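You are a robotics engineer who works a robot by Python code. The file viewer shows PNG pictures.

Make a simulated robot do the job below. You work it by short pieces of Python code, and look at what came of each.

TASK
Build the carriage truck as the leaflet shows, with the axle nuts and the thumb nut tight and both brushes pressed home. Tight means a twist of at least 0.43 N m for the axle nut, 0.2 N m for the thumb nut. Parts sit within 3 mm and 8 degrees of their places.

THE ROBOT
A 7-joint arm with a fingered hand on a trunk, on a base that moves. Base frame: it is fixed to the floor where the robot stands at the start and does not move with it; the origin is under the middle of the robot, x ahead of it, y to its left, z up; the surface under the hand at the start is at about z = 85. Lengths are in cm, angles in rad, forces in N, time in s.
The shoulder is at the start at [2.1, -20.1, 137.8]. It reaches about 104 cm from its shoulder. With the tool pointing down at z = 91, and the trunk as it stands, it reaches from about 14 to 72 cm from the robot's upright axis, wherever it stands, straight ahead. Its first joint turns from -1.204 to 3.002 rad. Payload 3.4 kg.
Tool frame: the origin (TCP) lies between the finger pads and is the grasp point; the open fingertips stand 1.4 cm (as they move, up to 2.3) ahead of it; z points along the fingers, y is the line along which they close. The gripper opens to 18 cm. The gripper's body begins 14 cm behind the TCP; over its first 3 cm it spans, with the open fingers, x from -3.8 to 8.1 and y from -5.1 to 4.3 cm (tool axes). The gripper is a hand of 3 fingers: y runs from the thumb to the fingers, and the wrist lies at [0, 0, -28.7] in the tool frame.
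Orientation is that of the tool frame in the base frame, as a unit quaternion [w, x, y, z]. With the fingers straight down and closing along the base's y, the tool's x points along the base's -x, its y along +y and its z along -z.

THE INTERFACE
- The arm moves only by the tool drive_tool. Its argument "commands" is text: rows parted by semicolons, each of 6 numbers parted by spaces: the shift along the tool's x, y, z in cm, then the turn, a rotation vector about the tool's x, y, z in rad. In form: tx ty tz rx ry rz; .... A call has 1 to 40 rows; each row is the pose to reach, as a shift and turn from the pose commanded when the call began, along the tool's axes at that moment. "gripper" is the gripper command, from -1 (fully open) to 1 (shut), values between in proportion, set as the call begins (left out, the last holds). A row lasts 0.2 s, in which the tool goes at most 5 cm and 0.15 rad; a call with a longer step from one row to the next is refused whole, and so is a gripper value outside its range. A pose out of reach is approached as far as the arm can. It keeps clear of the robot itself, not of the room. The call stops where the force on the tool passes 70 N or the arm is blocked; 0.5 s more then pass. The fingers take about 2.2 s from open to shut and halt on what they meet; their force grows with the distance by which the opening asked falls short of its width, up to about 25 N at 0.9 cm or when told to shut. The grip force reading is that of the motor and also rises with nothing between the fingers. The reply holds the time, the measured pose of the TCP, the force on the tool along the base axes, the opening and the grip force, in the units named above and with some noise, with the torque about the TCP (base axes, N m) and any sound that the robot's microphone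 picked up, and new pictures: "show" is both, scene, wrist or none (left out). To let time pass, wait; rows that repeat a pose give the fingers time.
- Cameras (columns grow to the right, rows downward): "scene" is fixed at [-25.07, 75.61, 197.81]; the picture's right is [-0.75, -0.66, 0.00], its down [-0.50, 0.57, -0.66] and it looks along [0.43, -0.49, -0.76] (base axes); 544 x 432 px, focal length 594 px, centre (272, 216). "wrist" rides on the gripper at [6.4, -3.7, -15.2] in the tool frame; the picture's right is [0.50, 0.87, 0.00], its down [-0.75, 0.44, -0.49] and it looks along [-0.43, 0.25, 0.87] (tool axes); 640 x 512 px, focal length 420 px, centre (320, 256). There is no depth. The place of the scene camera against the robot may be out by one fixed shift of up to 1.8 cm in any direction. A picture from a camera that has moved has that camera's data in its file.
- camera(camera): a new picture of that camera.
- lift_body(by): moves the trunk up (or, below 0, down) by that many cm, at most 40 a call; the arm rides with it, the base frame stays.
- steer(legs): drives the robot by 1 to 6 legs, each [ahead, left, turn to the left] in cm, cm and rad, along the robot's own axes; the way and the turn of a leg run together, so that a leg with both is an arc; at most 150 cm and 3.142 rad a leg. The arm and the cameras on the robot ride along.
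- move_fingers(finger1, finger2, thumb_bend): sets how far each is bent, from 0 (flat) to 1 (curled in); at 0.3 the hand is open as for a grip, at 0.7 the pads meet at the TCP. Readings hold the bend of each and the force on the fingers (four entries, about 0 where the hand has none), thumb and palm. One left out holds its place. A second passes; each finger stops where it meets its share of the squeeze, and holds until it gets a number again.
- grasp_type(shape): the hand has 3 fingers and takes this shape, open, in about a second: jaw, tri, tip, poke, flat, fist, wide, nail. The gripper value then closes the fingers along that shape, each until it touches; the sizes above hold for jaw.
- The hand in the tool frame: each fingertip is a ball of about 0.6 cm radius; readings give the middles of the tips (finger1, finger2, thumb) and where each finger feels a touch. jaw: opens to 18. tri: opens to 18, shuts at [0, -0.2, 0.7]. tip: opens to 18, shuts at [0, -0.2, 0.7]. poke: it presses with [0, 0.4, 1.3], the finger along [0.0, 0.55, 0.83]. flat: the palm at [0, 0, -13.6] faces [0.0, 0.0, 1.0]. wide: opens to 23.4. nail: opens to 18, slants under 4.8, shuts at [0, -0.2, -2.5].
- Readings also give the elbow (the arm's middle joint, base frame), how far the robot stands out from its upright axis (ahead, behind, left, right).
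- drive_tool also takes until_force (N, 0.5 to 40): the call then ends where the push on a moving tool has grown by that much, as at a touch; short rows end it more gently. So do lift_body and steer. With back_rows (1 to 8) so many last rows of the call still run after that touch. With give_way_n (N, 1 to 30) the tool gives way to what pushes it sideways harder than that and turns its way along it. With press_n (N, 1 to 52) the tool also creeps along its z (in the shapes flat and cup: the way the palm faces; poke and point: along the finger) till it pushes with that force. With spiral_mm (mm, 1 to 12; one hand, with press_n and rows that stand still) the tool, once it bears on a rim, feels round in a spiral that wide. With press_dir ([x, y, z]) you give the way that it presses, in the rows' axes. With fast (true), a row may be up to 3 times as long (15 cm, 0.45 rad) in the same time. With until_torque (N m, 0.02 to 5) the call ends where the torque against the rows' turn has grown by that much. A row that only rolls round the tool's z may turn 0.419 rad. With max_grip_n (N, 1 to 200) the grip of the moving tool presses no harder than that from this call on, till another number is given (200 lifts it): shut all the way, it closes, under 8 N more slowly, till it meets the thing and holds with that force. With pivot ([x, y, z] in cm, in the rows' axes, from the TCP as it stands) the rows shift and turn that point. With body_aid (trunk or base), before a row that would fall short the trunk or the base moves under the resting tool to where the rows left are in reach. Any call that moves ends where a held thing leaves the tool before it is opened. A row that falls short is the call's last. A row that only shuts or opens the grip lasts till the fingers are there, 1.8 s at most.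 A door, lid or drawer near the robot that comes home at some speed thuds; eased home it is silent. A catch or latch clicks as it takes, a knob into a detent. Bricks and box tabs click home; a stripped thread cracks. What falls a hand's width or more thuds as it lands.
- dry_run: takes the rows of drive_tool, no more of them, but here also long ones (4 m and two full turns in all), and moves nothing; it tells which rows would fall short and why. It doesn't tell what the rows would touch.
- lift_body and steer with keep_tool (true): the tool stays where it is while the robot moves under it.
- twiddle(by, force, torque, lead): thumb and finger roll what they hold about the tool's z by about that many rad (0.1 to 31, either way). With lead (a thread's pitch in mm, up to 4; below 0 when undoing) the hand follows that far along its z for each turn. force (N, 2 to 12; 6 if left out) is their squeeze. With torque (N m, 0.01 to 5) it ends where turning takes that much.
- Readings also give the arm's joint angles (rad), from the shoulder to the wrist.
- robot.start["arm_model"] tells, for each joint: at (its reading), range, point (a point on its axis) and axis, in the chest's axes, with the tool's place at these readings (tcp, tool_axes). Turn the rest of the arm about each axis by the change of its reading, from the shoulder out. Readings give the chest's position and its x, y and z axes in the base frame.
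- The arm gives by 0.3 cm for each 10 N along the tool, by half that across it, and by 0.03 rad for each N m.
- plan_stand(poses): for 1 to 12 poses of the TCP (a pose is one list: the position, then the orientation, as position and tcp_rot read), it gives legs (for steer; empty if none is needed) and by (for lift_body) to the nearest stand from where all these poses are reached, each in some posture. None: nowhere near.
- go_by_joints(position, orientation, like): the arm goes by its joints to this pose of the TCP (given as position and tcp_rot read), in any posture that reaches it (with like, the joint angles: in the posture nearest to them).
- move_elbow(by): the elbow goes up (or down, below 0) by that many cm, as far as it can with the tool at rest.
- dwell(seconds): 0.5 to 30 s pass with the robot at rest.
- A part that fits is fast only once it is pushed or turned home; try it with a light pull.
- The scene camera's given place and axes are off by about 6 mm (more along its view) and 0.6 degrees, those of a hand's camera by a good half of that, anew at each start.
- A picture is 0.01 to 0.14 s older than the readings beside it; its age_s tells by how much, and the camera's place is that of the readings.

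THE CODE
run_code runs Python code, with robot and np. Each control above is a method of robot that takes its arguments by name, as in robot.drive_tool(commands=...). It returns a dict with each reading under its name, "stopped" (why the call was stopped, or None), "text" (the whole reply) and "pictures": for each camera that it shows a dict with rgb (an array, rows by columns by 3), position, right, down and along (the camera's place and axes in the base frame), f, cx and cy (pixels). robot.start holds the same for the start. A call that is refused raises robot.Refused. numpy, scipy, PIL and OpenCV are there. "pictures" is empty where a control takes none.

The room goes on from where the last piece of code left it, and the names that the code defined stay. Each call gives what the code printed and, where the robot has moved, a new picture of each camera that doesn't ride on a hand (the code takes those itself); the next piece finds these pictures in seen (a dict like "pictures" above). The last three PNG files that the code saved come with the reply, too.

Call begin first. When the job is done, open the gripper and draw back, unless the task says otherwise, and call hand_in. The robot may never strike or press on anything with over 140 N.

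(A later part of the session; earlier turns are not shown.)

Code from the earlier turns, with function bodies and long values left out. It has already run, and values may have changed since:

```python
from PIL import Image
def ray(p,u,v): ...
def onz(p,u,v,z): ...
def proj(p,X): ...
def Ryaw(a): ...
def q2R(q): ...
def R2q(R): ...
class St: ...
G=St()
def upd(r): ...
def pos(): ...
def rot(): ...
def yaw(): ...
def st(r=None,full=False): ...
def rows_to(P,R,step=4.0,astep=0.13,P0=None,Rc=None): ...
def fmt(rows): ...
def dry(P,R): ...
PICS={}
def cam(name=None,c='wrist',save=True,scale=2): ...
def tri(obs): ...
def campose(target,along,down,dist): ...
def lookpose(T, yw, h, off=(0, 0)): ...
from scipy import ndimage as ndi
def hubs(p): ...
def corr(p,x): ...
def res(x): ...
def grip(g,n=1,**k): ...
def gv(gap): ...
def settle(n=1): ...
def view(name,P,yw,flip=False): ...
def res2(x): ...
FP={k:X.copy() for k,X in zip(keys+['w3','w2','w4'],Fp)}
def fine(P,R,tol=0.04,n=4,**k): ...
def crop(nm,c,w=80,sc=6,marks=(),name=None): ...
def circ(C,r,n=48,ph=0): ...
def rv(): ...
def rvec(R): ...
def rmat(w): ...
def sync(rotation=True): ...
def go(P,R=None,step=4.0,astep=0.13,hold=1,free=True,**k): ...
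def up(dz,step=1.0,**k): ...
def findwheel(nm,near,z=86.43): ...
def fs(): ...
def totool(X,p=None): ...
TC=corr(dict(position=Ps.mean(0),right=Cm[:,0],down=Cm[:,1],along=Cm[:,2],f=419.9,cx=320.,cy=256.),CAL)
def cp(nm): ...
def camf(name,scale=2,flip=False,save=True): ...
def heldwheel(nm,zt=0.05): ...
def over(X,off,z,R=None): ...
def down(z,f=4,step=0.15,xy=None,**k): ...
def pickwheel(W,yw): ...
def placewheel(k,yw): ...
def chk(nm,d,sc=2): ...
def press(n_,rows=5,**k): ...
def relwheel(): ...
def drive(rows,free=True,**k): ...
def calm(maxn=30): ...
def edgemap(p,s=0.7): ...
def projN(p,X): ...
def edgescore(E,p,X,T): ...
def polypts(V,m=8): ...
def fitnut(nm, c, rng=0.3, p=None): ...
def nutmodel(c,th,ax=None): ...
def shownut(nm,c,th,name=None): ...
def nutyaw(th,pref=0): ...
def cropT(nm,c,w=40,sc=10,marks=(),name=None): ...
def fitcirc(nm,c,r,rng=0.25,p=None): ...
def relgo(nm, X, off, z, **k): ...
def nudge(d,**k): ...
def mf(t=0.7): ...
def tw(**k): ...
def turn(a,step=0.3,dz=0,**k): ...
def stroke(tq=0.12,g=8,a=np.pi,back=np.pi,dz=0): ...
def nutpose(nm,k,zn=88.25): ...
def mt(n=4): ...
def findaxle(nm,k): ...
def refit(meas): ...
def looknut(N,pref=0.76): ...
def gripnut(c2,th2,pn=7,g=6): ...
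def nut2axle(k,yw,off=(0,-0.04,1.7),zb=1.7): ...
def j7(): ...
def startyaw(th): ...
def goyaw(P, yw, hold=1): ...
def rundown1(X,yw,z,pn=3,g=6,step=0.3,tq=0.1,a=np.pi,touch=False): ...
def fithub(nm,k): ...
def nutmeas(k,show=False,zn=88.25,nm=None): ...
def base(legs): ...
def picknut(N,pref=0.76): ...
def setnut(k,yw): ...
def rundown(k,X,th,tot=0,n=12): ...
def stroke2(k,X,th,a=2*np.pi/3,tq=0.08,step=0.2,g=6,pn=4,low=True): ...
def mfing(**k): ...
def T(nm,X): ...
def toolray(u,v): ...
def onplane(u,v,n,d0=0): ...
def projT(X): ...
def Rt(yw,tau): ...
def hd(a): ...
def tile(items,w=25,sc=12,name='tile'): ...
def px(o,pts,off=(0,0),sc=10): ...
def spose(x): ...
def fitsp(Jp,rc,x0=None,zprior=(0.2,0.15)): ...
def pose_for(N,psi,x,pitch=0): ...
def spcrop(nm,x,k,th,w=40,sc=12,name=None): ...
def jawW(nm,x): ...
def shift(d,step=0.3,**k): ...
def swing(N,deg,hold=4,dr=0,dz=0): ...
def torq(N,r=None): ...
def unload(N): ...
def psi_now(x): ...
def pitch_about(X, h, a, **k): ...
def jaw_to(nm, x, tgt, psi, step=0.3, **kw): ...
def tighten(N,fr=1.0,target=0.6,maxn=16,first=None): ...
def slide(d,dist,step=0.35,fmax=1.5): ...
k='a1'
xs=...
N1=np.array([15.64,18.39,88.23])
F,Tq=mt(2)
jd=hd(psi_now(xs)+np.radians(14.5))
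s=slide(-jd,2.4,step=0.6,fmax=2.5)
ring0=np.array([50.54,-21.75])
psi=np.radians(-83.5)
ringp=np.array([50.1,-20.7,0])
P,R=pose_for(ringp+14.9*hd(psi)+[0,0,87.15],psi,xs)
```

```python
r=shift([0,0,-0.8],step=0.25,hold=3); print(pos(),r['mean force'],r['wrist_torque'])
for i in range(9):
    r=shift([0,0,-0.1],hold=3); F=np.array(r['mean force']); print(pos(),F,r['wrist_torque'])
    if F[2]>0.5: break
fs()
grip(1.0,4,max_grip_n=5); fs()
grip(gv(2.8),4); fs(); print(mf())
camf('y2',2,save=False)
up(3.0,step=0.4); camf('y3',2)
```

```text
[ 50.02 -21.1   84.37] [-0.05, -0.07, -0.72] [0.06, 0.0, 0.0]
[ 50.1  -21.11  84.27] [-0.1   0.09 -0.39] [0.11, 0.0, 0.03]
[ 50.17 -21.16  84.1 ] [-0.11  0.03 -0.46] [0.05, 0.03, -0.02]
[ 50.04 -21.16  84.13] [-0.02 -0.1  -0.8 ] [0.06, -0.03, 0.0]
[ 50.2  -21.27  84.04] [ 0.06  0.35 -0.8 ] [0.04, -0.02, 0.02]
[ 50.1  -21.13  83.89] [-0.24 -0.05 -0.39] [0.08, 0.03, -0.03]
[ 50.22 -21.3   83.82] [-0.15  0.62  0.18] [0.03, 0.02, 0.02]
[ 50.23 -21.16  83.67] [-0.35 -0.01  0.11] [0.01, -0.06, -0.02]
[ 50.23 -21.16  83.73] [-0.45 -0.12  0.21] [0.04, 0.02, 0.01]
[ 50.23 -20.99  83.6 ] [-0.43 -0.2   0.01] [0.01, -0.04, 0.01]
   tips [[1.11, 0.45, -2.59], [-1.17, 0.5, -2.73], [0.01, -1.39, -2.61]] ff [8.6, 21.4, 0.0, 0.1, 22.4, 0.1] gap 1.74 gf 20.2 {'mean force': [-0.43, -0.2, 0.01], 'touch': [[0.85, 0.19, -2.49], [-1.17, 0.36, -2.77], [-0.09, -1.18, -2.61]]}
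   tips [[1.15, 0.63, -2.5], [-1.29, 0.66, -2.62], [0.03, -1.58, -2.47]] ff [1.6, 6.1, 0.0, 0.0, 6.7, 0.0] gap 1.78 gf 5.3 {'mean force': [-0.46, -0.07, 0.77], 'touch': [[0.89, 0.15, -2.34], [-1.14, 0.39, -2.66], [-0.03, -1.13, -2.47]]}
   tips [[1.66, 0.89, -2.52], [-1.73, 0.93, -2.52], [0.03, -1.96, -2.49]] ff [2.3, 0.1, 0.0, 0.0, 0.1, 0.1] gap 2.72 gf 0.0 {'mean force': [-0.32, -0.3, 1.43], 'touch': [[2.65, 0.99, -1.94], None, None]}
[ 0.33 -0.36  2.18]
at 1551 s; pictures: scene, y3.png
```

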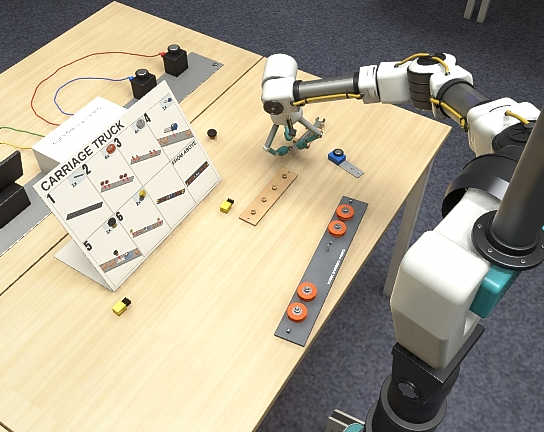

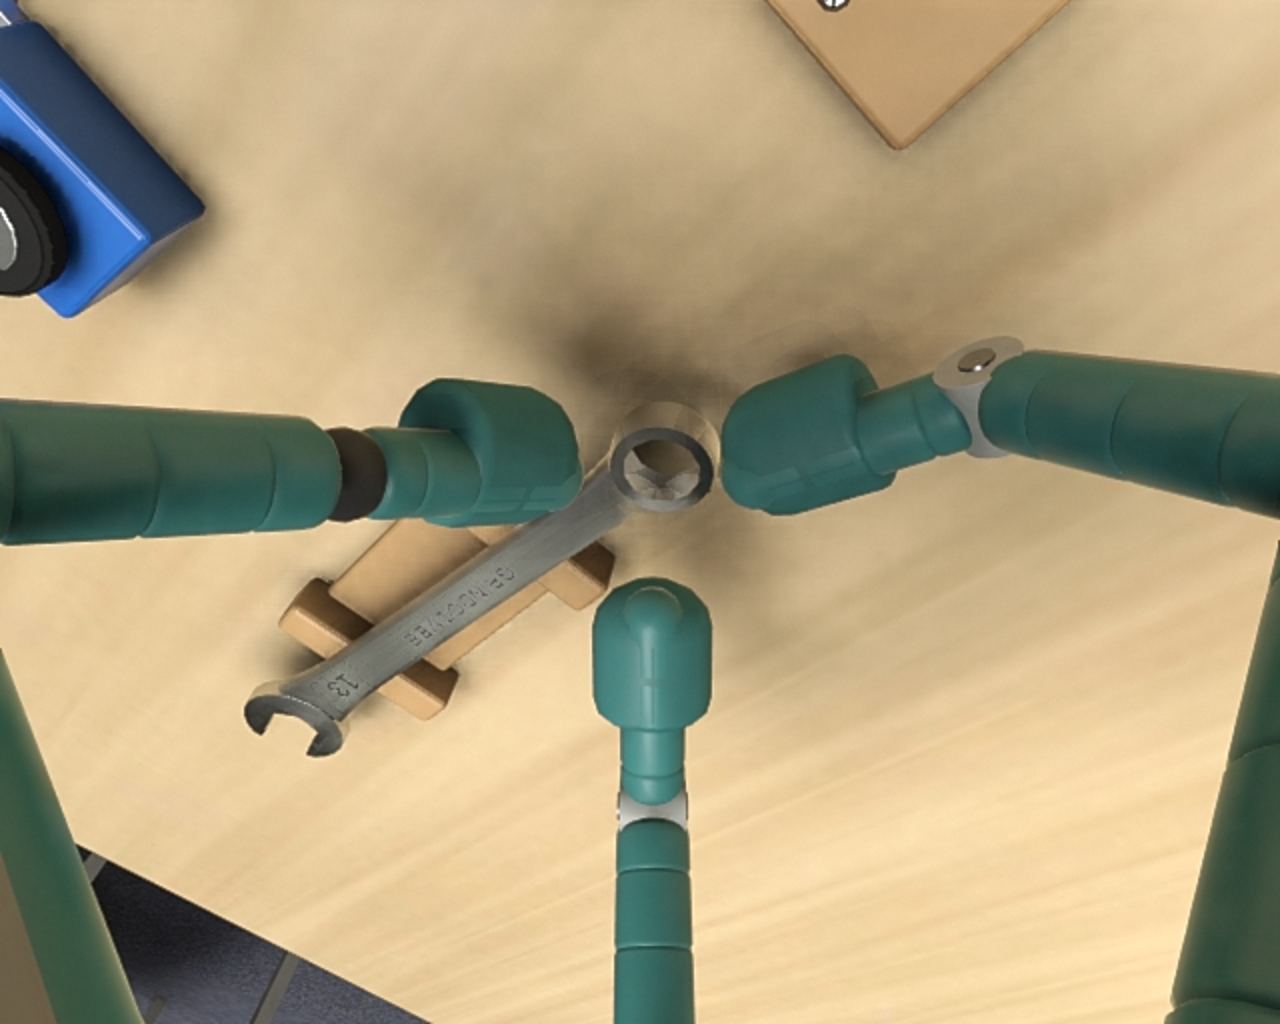

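```python
c=cp('y3'); print('ring',onz(c,661/2,469/2,87.15),'apex',onz(c,295/2,715/2,87.05))
go([44,-21,97],-1.2,step=1.5,astep=0.08)
upd(robot.grasp_type(shape='jaw')); sync()
r=upd(robot.steer(legs=[[0,-10,0],[-4,-2,0]],keep_tool=True)); print(r['stopped']); calm()
grip(gv(9),3,max_grip_n=10)
view('b1',[37,-26.5,94],np.radians(170-360) if False else np.radians(-10));
print(j7())
```

```text
ring [ 50.05 -20.64  87.15] apex [ 51.25 -34.69  87.05]
None
calm after 3 [-18.92, 9.99, -0.005] [-18.56, 9.12, 137.11]
t 1566.0 p [37.05, -26.47, 94.08] yaw -0.178 z [-0.002, 0.004, -1.0] F [-0.2, -0.1, -0.1] T [-0.01, -0.02, 0.0] gap 8.91 gf 0.1 stop None
  j [1.23, 1.023, -1.478, 1.745, 1.356, -1.403, -0.67]
-0.67
at 1566 s; pictures: scene, b1.png
```

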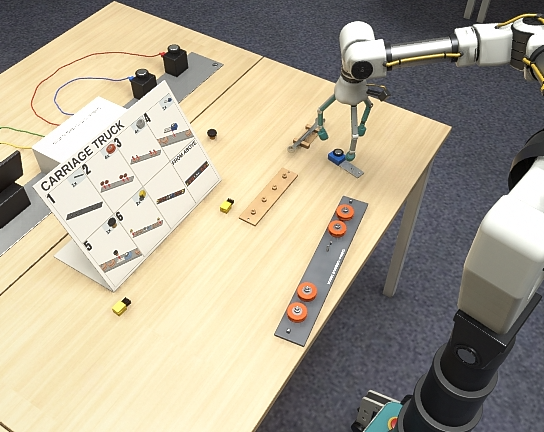

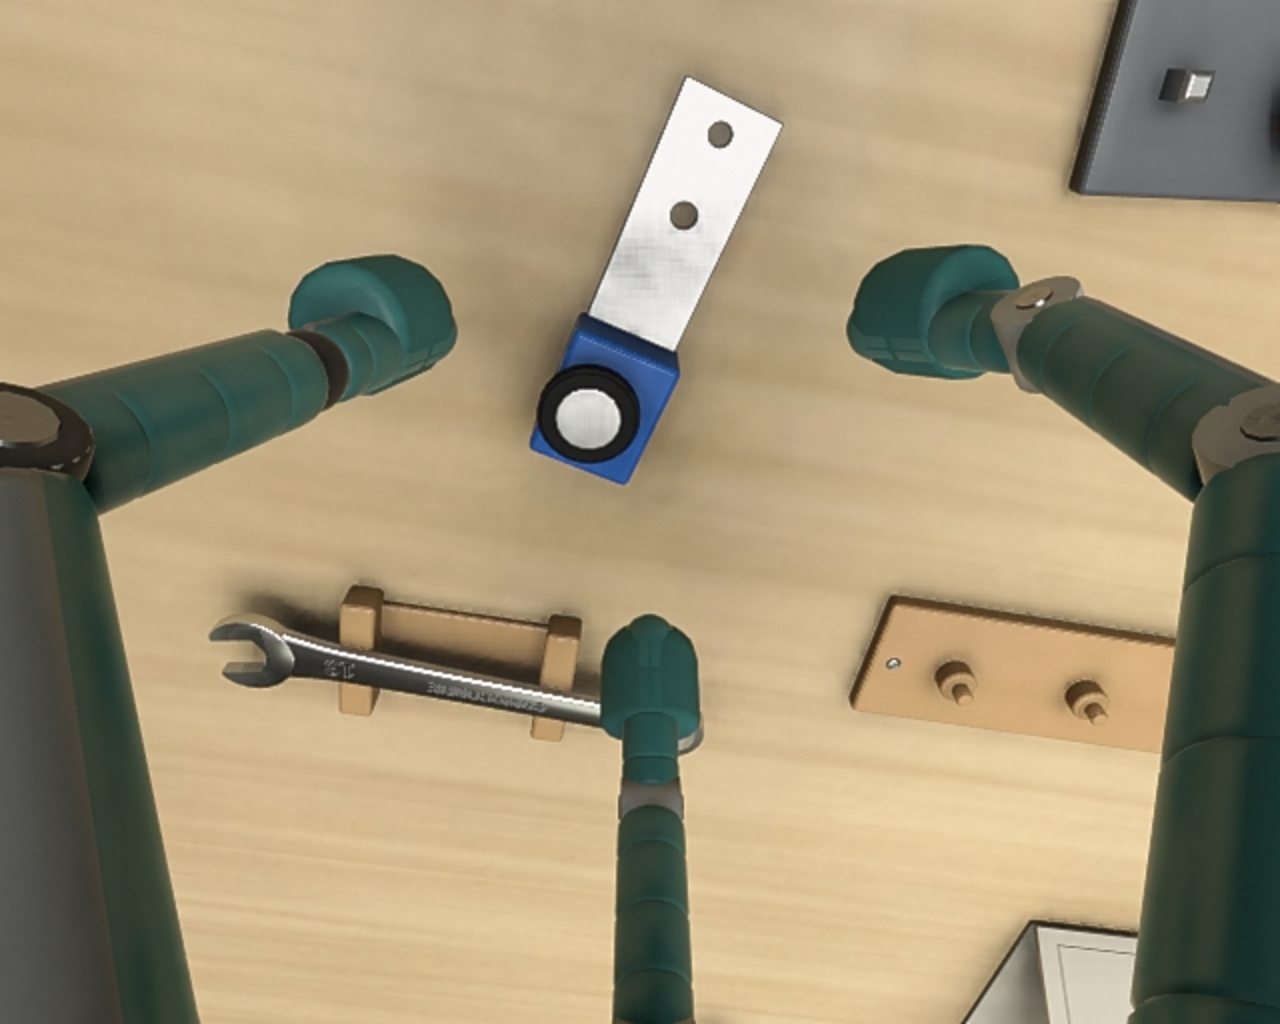

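```python
view('b2',[41.5,-22,91.5],np.radians(-10))
view('b3',[39,-31.5,91.5],np.radians(-10))
```

```text
t 1568.2 p [41.45, -22.03, 91.28] yaw -0.178 z [-0.002, 0.004, -1.0] F [-0.2, 0.0, 0.6] T [0.03, -0.02, 0.02] gap 8.92 gf 0.1 stop None
  j [1.215, 0.848, -1.484, 1.574, 1.33, -1.389, -0.667]
t 1569.9 p [39.06, -31.34, 91.45] yaw -0.178 z [0.002, -0.002, -1.0] F [0.4, 0.5, -0.2] T [0.0, 0.02, -0.02] gap 8.92 gf 0.1 stop None
  j [1.206, 1.007, -1.482, 1.581, 1.36, -1.351, -0.815]
at 1570 s; pictures: scene, b2.png, b3.png
```

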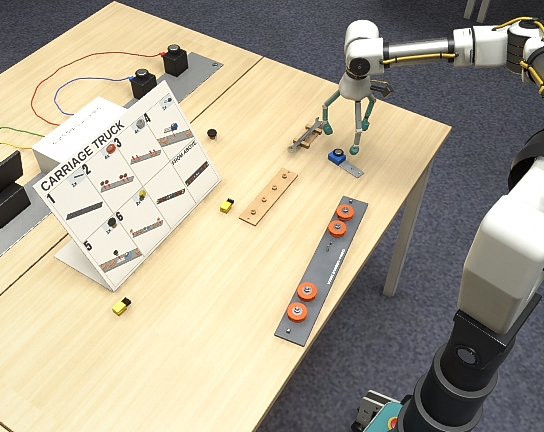

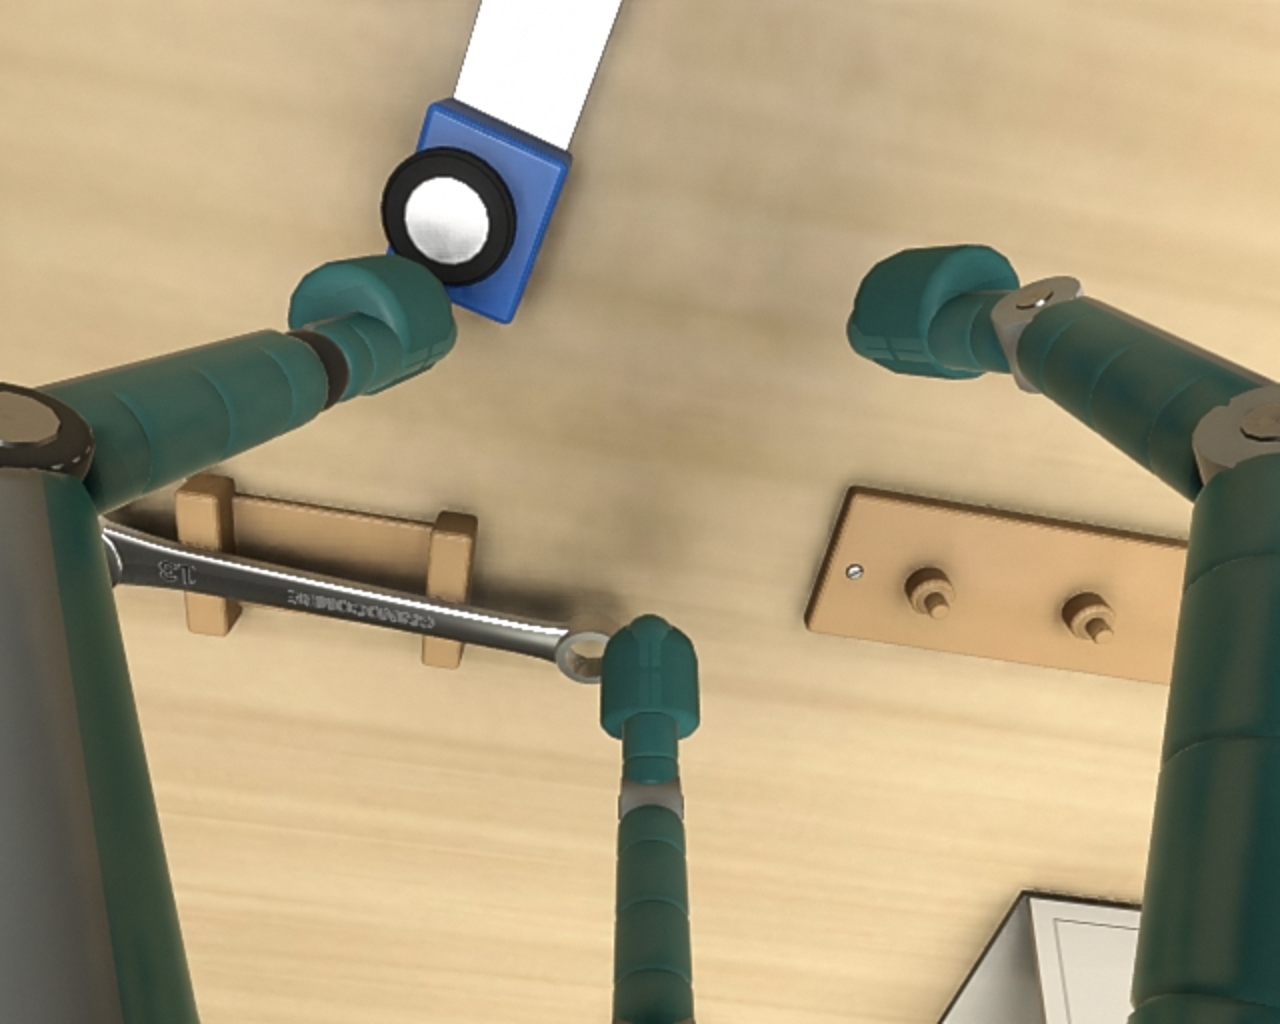

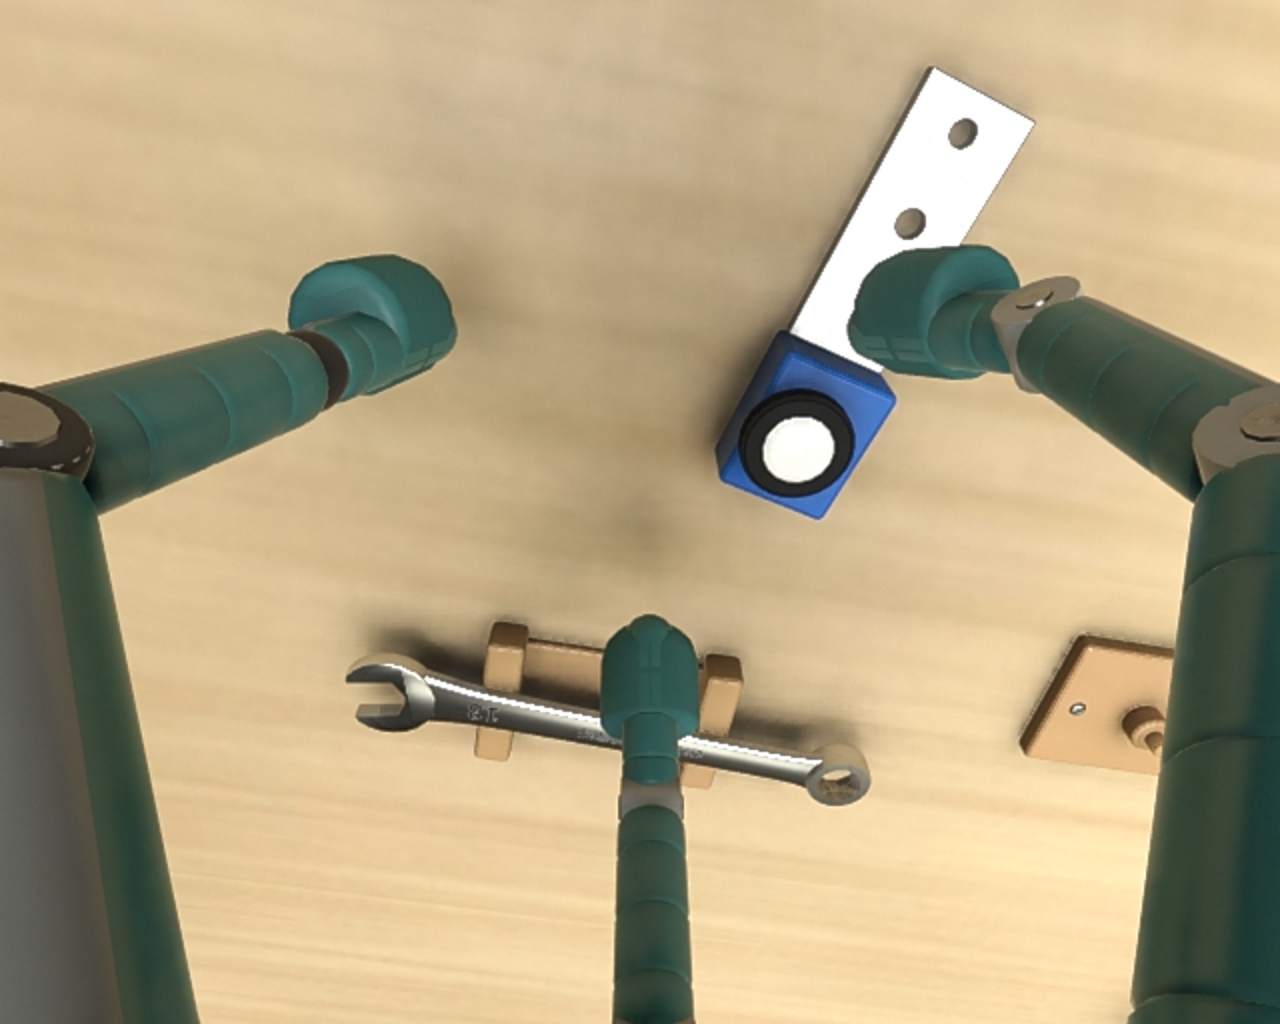

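```python
obs=dict(h1={'b1':(720,134),'b3':(963,133)},h2={'b1':(684,215.5),'b3':(910,223.5)},e1={'b1':(687,77),'b3':(933,67)},e2={'b1':(783,124),'b3':(1035,122)},
 lens={'b1':(588,418),'b2':(446,221),'b3':(798,449.5)},k1={'b1':(577,330),'b2':(430,106),'b3':(788,353)},k2={'b1':(679,374),'b2':(567,166),'b3':(896,400)},k3={'b1':(625,485),'b2':(509,324),'b3':(820,519)},k4={'b1':(529,448),'b3':(720,480)})
B={}
for n,o in obs.items():
    X,e=tri([(cp(m),u/2,v/2) for m,(u,v) in o.items()]); B[n]=X; print(n,np.round(X,2),e)
for n in('h1','h2','e1','e2'): B[n]=np.mean([onz(cp(m),u/2,v/2,85.37) for m,(u,v) in obs[n].items()],0)
for n in('k1','k2','k3','k4'): B[n]=np.mean([onz(cp(m),u/2,v/2,87.2) for m,(u,v) in obs[n].items()],0)
bc=np.mean([B[n] for n in('k1','k2','k3','k4')],0); ex=B['h1']-bc; ex[2]=0; ex/=np.linalg.norm(ex); ey=np.array([-ex[1],ex[0],0]); print(bc,np.degrees(np.arctan2(ex[1],ex[0])))
for n in B: print(n,np.round([(B[n]-bc)@ex,(B[n]-bc)@ey,B[n][2]],2))
crop('b3',(470,90),w=40,sc=12)
```

```text
h1 [ 31.42 -26.46  85.79] [0.01, 0.01]
h2 [ 33.6  -26.61  85.74] [0.02, 0.02]
e1 [ 30.48 -27.73  85.69] [0.02, 0.02]
e2 [ 30.66 -25.02  85.72] [0.0, 0.0]
lens [ 39.07 -27.42  88.08] [0.02, 0.0, 0.03]
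k1 [ 37.16 -28.4   87.08] [0.01, 0.01, 0.01]
k2 [ 37.35 -25.37  87.15] [0.04, 0.03, 0.02]
k3 [ 41.13 -25.63  87.12] [0.06, 0.03, 0.04]
k4 [ 40.85 -28.68  87.33] [0.03, 0.03]
[ 39.12 -27.02  87.2 ] 175.08583823530512
h1 [ 7.73 -0.   85.37]
h2 [ 5.51 -0.03 85.37]
e1 [ 8.56  1.39 85.37]
e2 [ 8.61 -1.38 85.37]
lens [ 0.01  0.39 88.08]
k1 [ 1.86  1.55 87.2 ]
k2 [ 1.92 -1.49 87.2 ]
k3 [-1.85 -1.54 87.2 ]
k4 [-1.92  1.48 87.2 ]
crop b3 origin 430 50 scale 12
at 1570 s; pictures: b3_c.png
```

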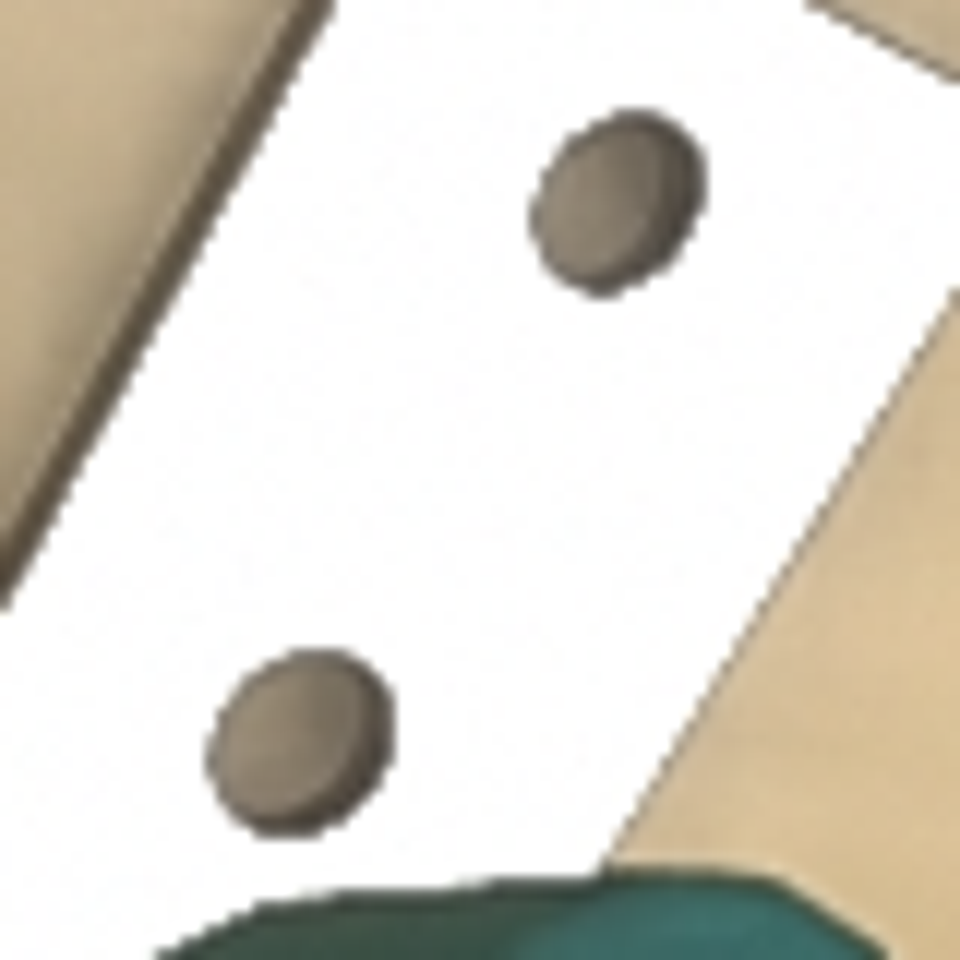

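```python
yw=np.arctan2(ex[1],ex[0])-np.pi
grip(gv(5.8),2)
go(over(bc,[0,-0.575,0],90.0,yw),yw,step=1.0,hold=2); settle(); st(); fs()
camf('b4',2)
def rect(c,ex,a,b,z): ey=np.array([-ex[1],ex[0],0]); return np.array([np.r_[(c+ex*i*a+ey*j*b)[:2],z] for i,j in((1,1),(1,-1),(-1,-1),(-1,1))])
crop('b4',bc,w=70,sc=7,marks=[rect(bc,ex,1.9,1.52,87.15)])
```

```text
t 1573.7 p [39.14, -26.49, 89.9] yaw -0.084 z [0.0, 0.002, -1.0] F [0.4, 0.2, 0.5] T [-0.01, 0.01, 0.0] gap 5.7 gf 0.1 stop None
   tips [[3.12, 1.71, 0.72], [-3.02, 1.89, 0.73], [-0.02, -3.45, 0.74]] ff [0.0, 0.0, 0.2, 0.0, 0.0, 0.0] gap 5.7 gf 0.1 {'mean force': [-0.06, -0.35, 0.05]}
crop b4 origin 244 129 scale 7
at 1574 s; pictures: scene, b4.png, b4_c.png
```

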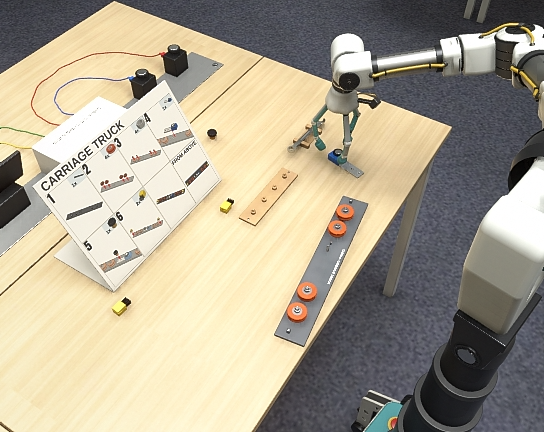

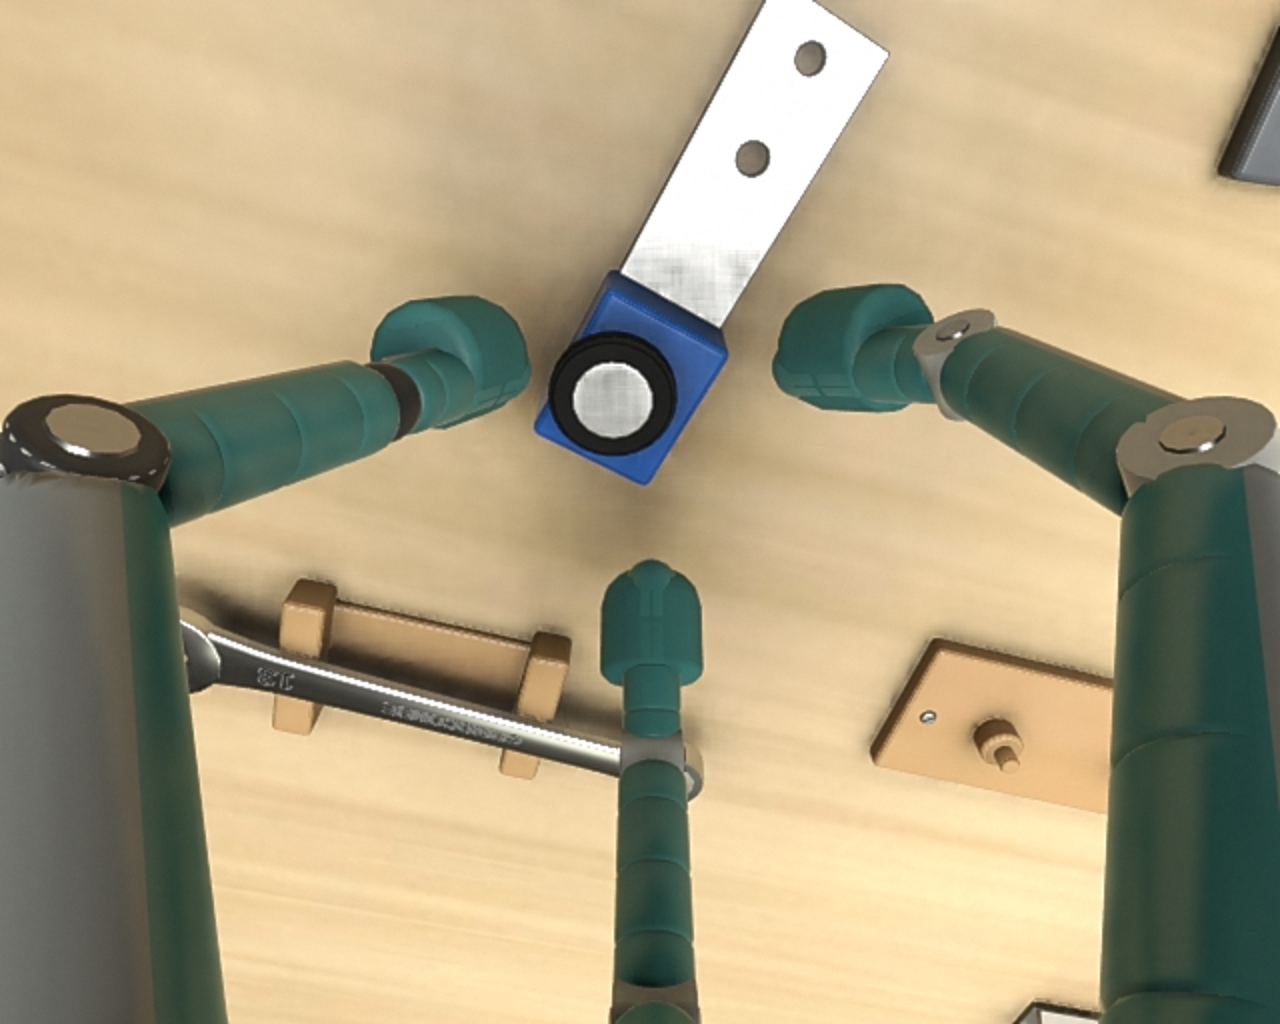

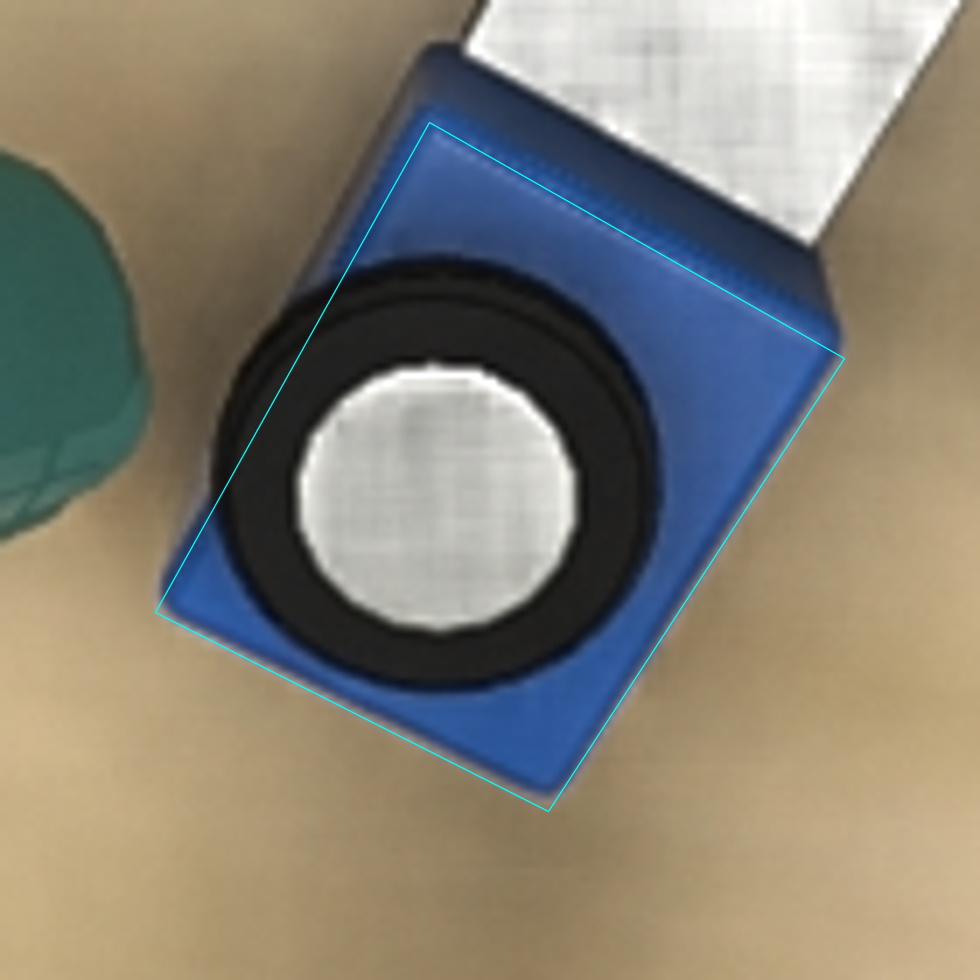

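```python
c=cp('b4'); q=proj(c,np.r_[bc[:2],87.15])+np.array([-5,-15])/7; X=onz(c,*q,87.15); print(X)
relgo('b4',X,[0,-0.575,0],87.05,step=0.3,hold=2,until_force=3); st()
grip(gv(4.8),2,max_grip_n=8); fs()
grip(gv(2.5),5,max_grip_n=8); fs(); settle(); fs(); st()
camf('b5',2)
```

```text
[ 39.04 -27.1   87.15]
t 1576.3 p [39.09, -26.61, 87.06] yaw -0.084 z [0.0, 0.002, -1.0] F [0.1, 0.2, -0.2] T [0.0, 0.01, -0.01] gap 5.7 gf 0.1 stop None
   tips [[2.59, 1.47, 0.72], [-2.63, 1.44, 0.79], [0.04, -2.93, 0.63]] ff [0.1, 0.0, 0.2, 0.0, 0.0, 0.0] gap 4.75 gf 0.0 {'mean force': [0.12, 0.1, 0.18]}
   tips [[1.94, 1.15, 0.69], [-1.59, 0.87, 0.58], [-0.01, -2.33, 0.6]] ff [4.9, 1.2, 0.0, 0.1, 5.4, 0.2] gap 3.62 gf 5.4 {'mean force': [0.01, -0.05, 0.22], 'touch': [[1.73, 0.83, 0.75], [-1.09, 0.72, 0.68], [0.11, -2.02, 0.65]]}
   tips [[1.98, 1.19, 0.67], [-1.59, 0.87, 0.58], [-0.01, -2.33, 0.6]] ff [5.1, 1.2, 0.0, 0.0, 5.6, 0.1] gap 3.62 gf 5.7 {'mean force': [0.02, 0.82, 0.28], 'touch': [[1.81, 0.76, 0.71], [-1.12, 0.63, 0.63], [0.24, -2.07, 0.73]]}
t 1579.3 p [39.11, -26.6, 87.09] yaw -0.084 z [0.0, 0.002, -1.0] F [-0.3, -0.2, -0.5] T [0.0, 0.04, -0.05] gap 3.62 gf 5.7 stop None
at 1579 s; pictures: scene, b5.png
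```

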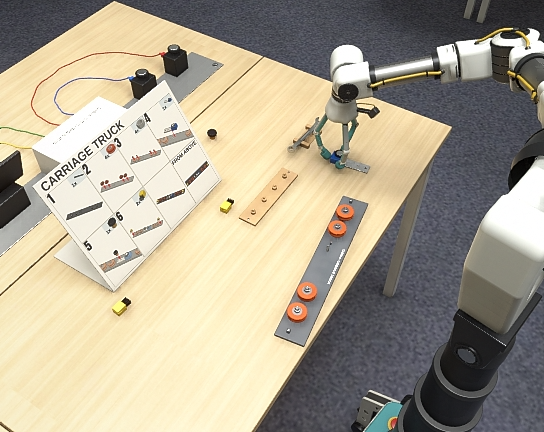

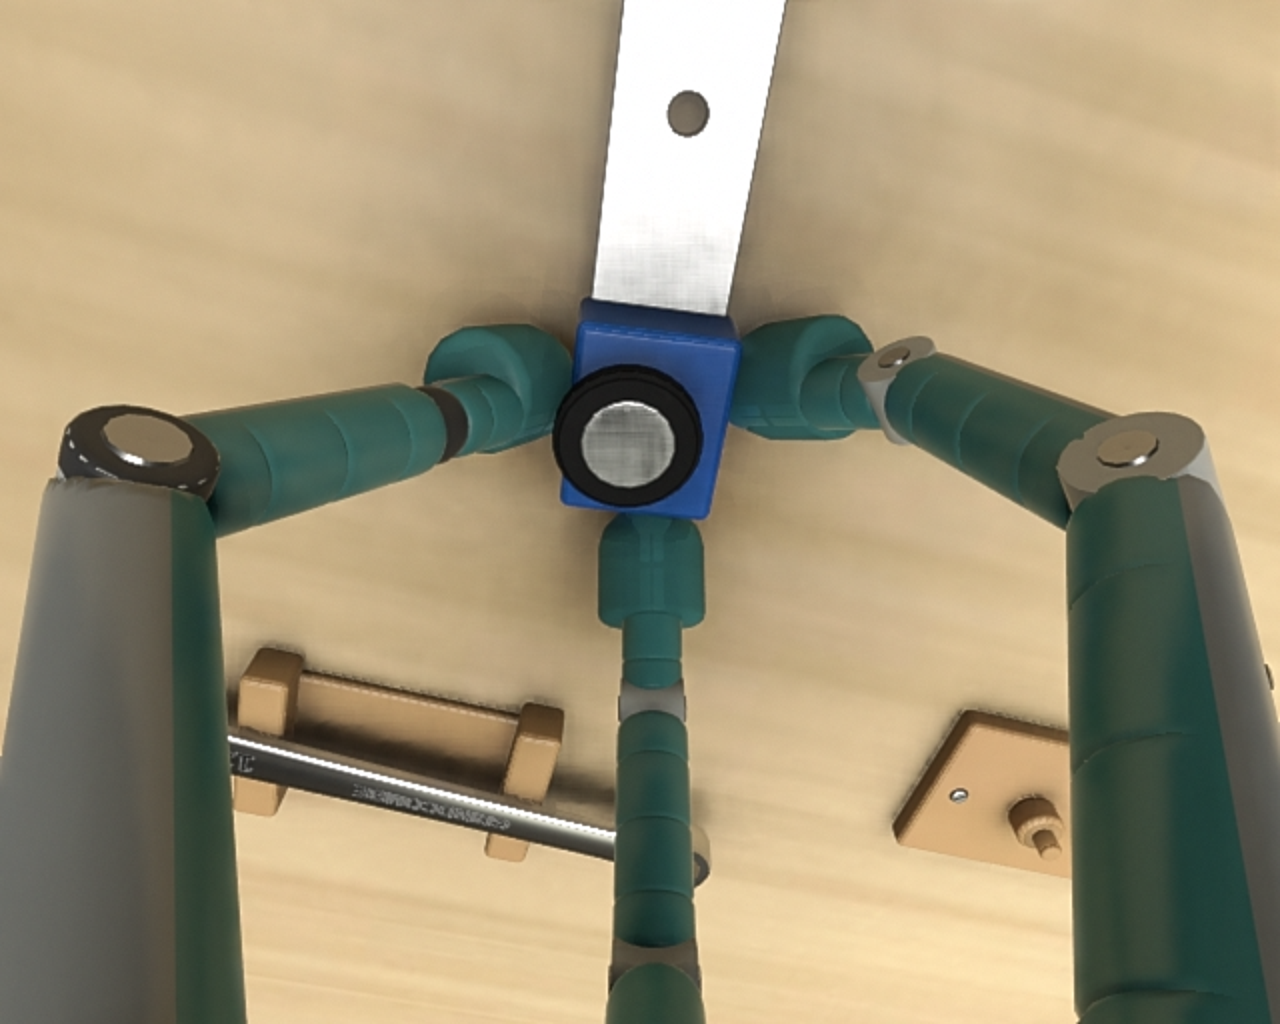

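```python
grip(gv(1.2),5,max_grip_n=14); settle(); fs(); camf('b6',2,save=False)
up(1.5,step=0.4,hold=2); print(mt(3)); fs()
camf('b7',2)
Image.fromarray(np.hstack([PICS[n]['rgb'][0:280,250:410] for n in('b5','b6','b7')])).resize((1440,840),Image.BICUBIC).save('cmp.png')
```

```text
tips [[1.98, 1.03, 0.72], [-1.4, 0.89, 0.51], [0.05, -2.45, 0.67]] ff [8.2, 3.7, 0.0, 0.1, 9.8, 0.0] gap 3.49 gf 9.9 {'mean force': [0.04, -0.03, 0.1], 'touch': [[1.95, 0.78, 0.73], [-0.97, 0.72, 0.57], [0.18, -1.96, 0.67]]}
(array([ 0.12, -0.02, -0.44]), array([-0.01,  0.  ,  0.01]))
   tips [[2.0, 1.09, 0.69], [-1.58, 0.81, 0.49], [0.05, -2.32, 0.54]] ff [9.9, 2.5, 0.0, 0.0, 10.9, 0.0] gap 3.6 gf 10.0 {'mean force': [0.2, -0.14, -0.55], 'touch': [[1.83, 0.69, 0.69], [-0.98, 0.57, 0.53], [0.14, -1.99, 0.71]]}
at 1584 s; pictures: scene, b7.png, cmp.png
```

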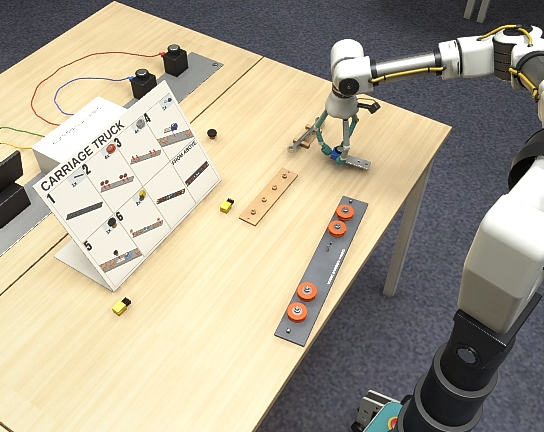

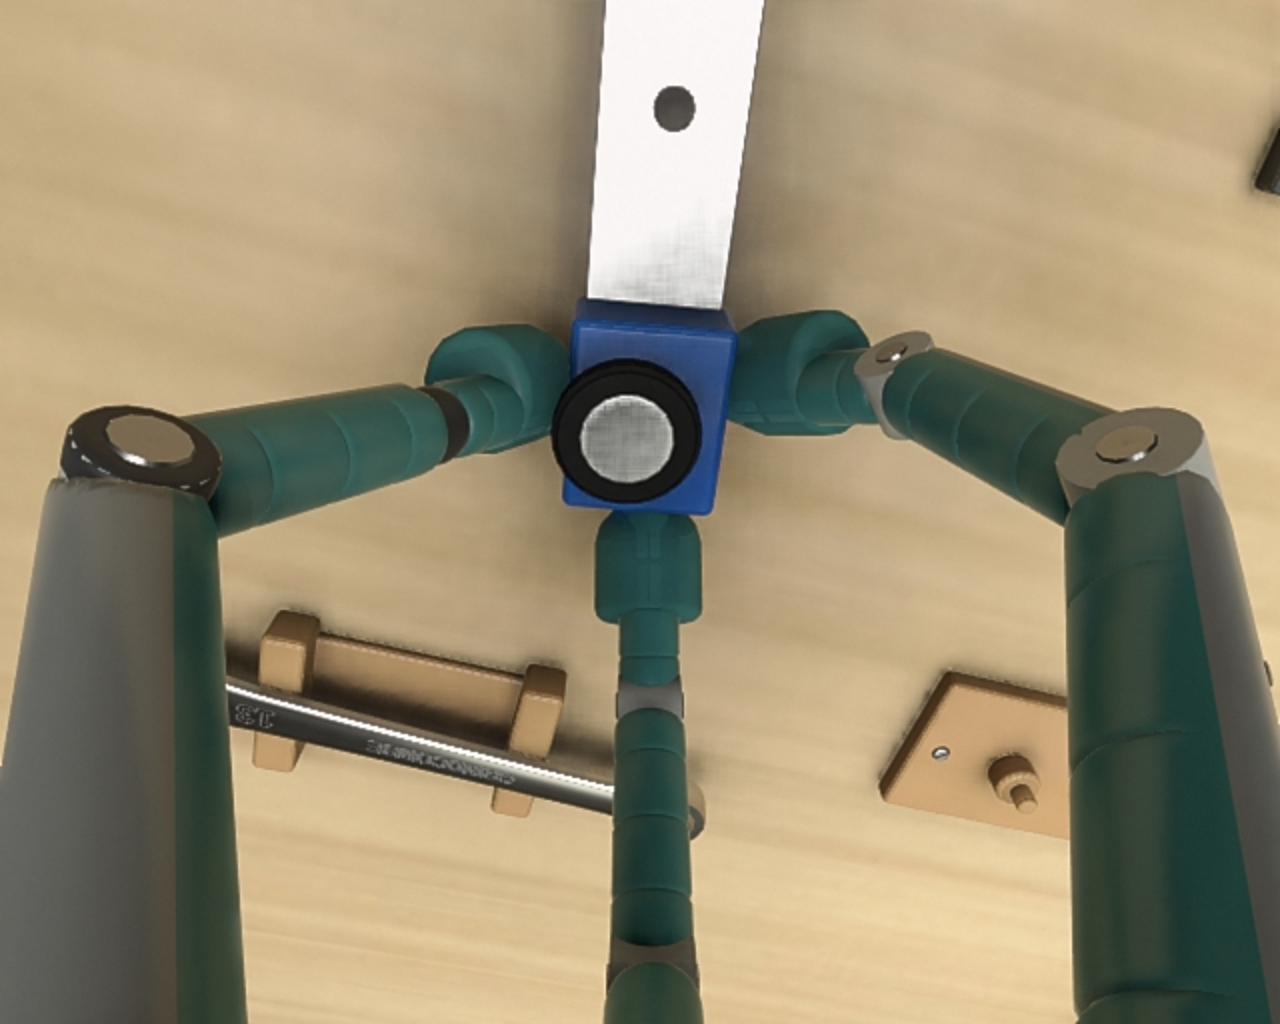

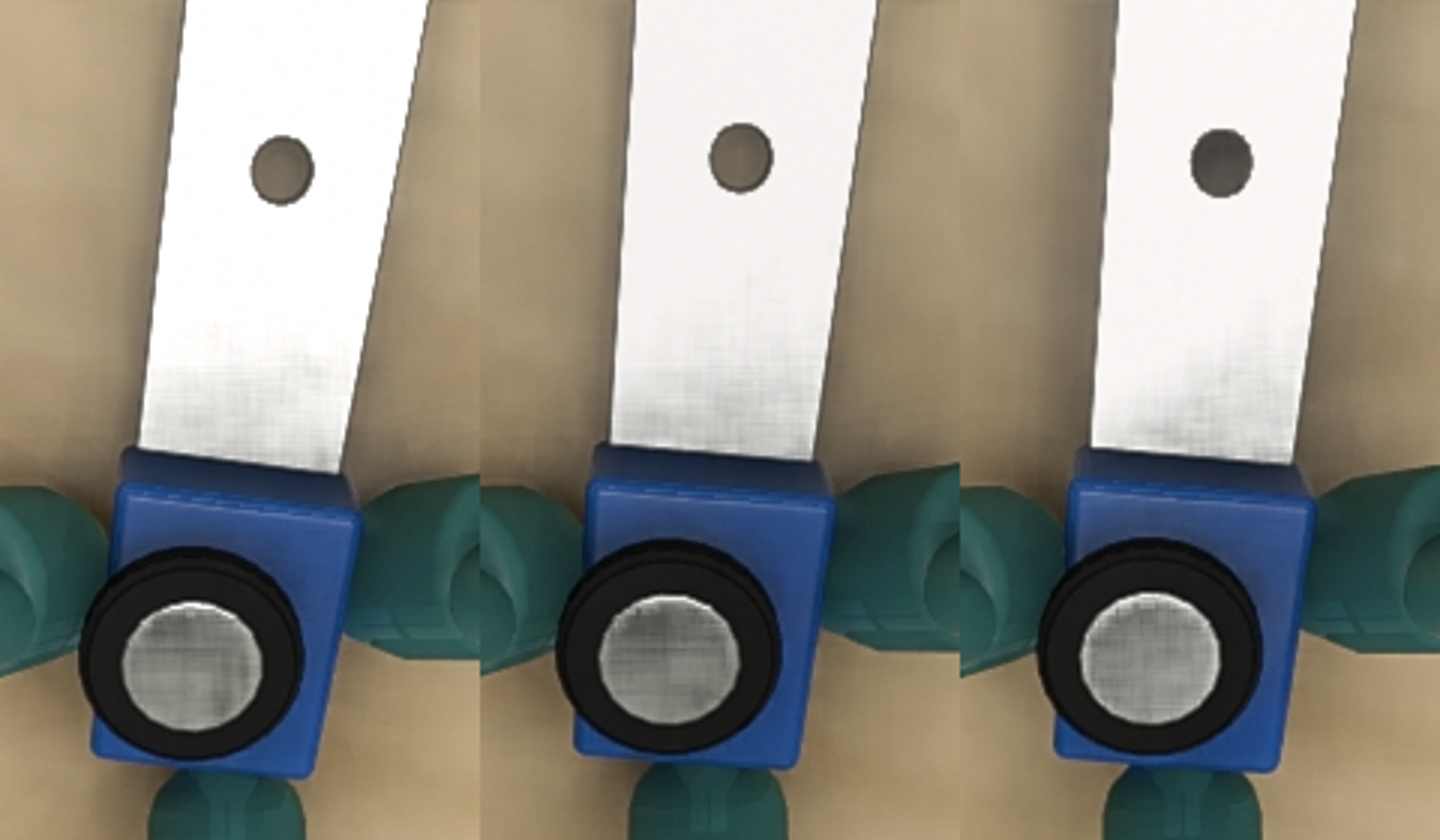

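```python
def holepx(nm,guess=(337,54),w=18):
    g=PICS[nm]['rgb'].astype(float).mean(2); x0,y0=int(guess[0]-w),int(guess[1]-w); a=g[y0:y0+2*w,x0:x0+2*w]
    bg=np.median(np.r_[a[0],a[-1],a[:,0],a[:,-1]]); m=a<bg-0.35*(bg-np.percentile(a,10))
    lab,n=ndi.label(m); m=ndi.binary_fill_holes(lab==np.argmax(np.bincount(lab.ravel())[1:])+1); yy,xx=np.nonzero(m)
    return np.array([x0+xx.mean()+.5,y0+yy.mean()+.5]),np.sqrt(m.sum()/np.pi)
def stripedges(nm,rows=range(4,140,4)):
    g=ndi.gaussian_filter(PICS[nm]['rgb'][...,2].astype(float),0.6); L=[];R_=[]
    for v in rows:
        d=np.gradient(g[v]); cl=int(302-v*0.055); cr=int(382-v*0.135)
        for out,c0,sg in((L,cl,1),(R_,cr,-1)):
            s=sg*d[c0-14:c0+14]; i=np.argmax(s[1:-1])+1; o=0.5*(s[i-1]-s[i+1])/(s[i-1]-2*s[i]+s[i+1]); out.append([c0-14+i+o+.5,v+.5])
    return np.array(L),np.array(R_)
def stripdir(nm,zt=1.72):
    out=[]
    for E in stripedges(nm):
        P=np.array([toolray(u,v)[0]+toolray(u,v)[1]*(zt-TC['position'][2])/toolray(u,v)[1][2] for u,v in E]); a=np.polyfit(P[:,0],P[:,1],1); out.append((np.degrees(np.arctan(a[0])),np.std(P[:,1]-np.polyval(a,P[:,0]))))
    return np.round(out,3)
for n in('b6','b7'): print(n,holepx(n),stripdir(n).tolist())
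q,_=holepx('b7'); o,d=toolray(*q); hT=o+d*(1.72-o[2])/d[2]; ths=np.radians(stripdir('b7')[:,0].mean()); print(hT,np.degrees(ths))
su=np.arctan2(*(FP['a4']-FP['a1'])[[1,0]]); print('plate dir',np.degrees(su))
ywb=su-np.pi+ths+2*np.pi; print(np.degrees(ywb))
up(3.6,step=0.6)
X=FP['stud']-hd(su)*2.0+hd(su+np.pi/2)*2.6
go(over(X,hT,92.0,ywb),ywb,step=1.3,astep=0.07); go(over(X,hT,90.6,ywb),ywb,step=0.5,hold=2); settle(); st(); fs(); print(j7())
camf('b8',2); print(holepx('b8'),stripdir('b8').tolist())
```

```text
b6 (array([337.09,  52.77]), np.float64(11.423968370726268)) [[-24.533, 0.004], [-24.548, 0.003]]
b7 (array([337.27,  54.33]), np.float64(11.170383851240114)) [[-24.368, 0.006], [-24.684, 0.004]]
[ 5.7  -2.77  1.72] -24.526000000000003
plate dir -72.68494527527507
82.78905472472492
t 1593.9 p [21.29, 8.64, 90.62] yaw 1.442 z [0.004, 0.001, -1.0] F [-0.2, 0.8, -0.2] T [0.02, 0.0, -0.02] gap 3.54 gf 9.7 stop None
   tips [[2.0, 1.09, 0.69], [-1.58, 0.81, 0.49], [0.05, -2.32, 0.54]] ff [10.2, 2.3, 0.0, 0.1, 11.0, 0.0] gap 3.54 gf 9.7 {'mean force': [-0.21, -0.25, -0.04], 'touch': [[1.89, 0.68, 0.77], [-1.05, 0.59, 0.49], [0.08, -2.03, 0.67]]}
-1.342
(array([336.63,  54.28]), np.float64(11.11324596323283)) [[-24.701, 0.007], [-24.955, 0.006]]
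at 1594 s; pictures: scene, b8.png
```

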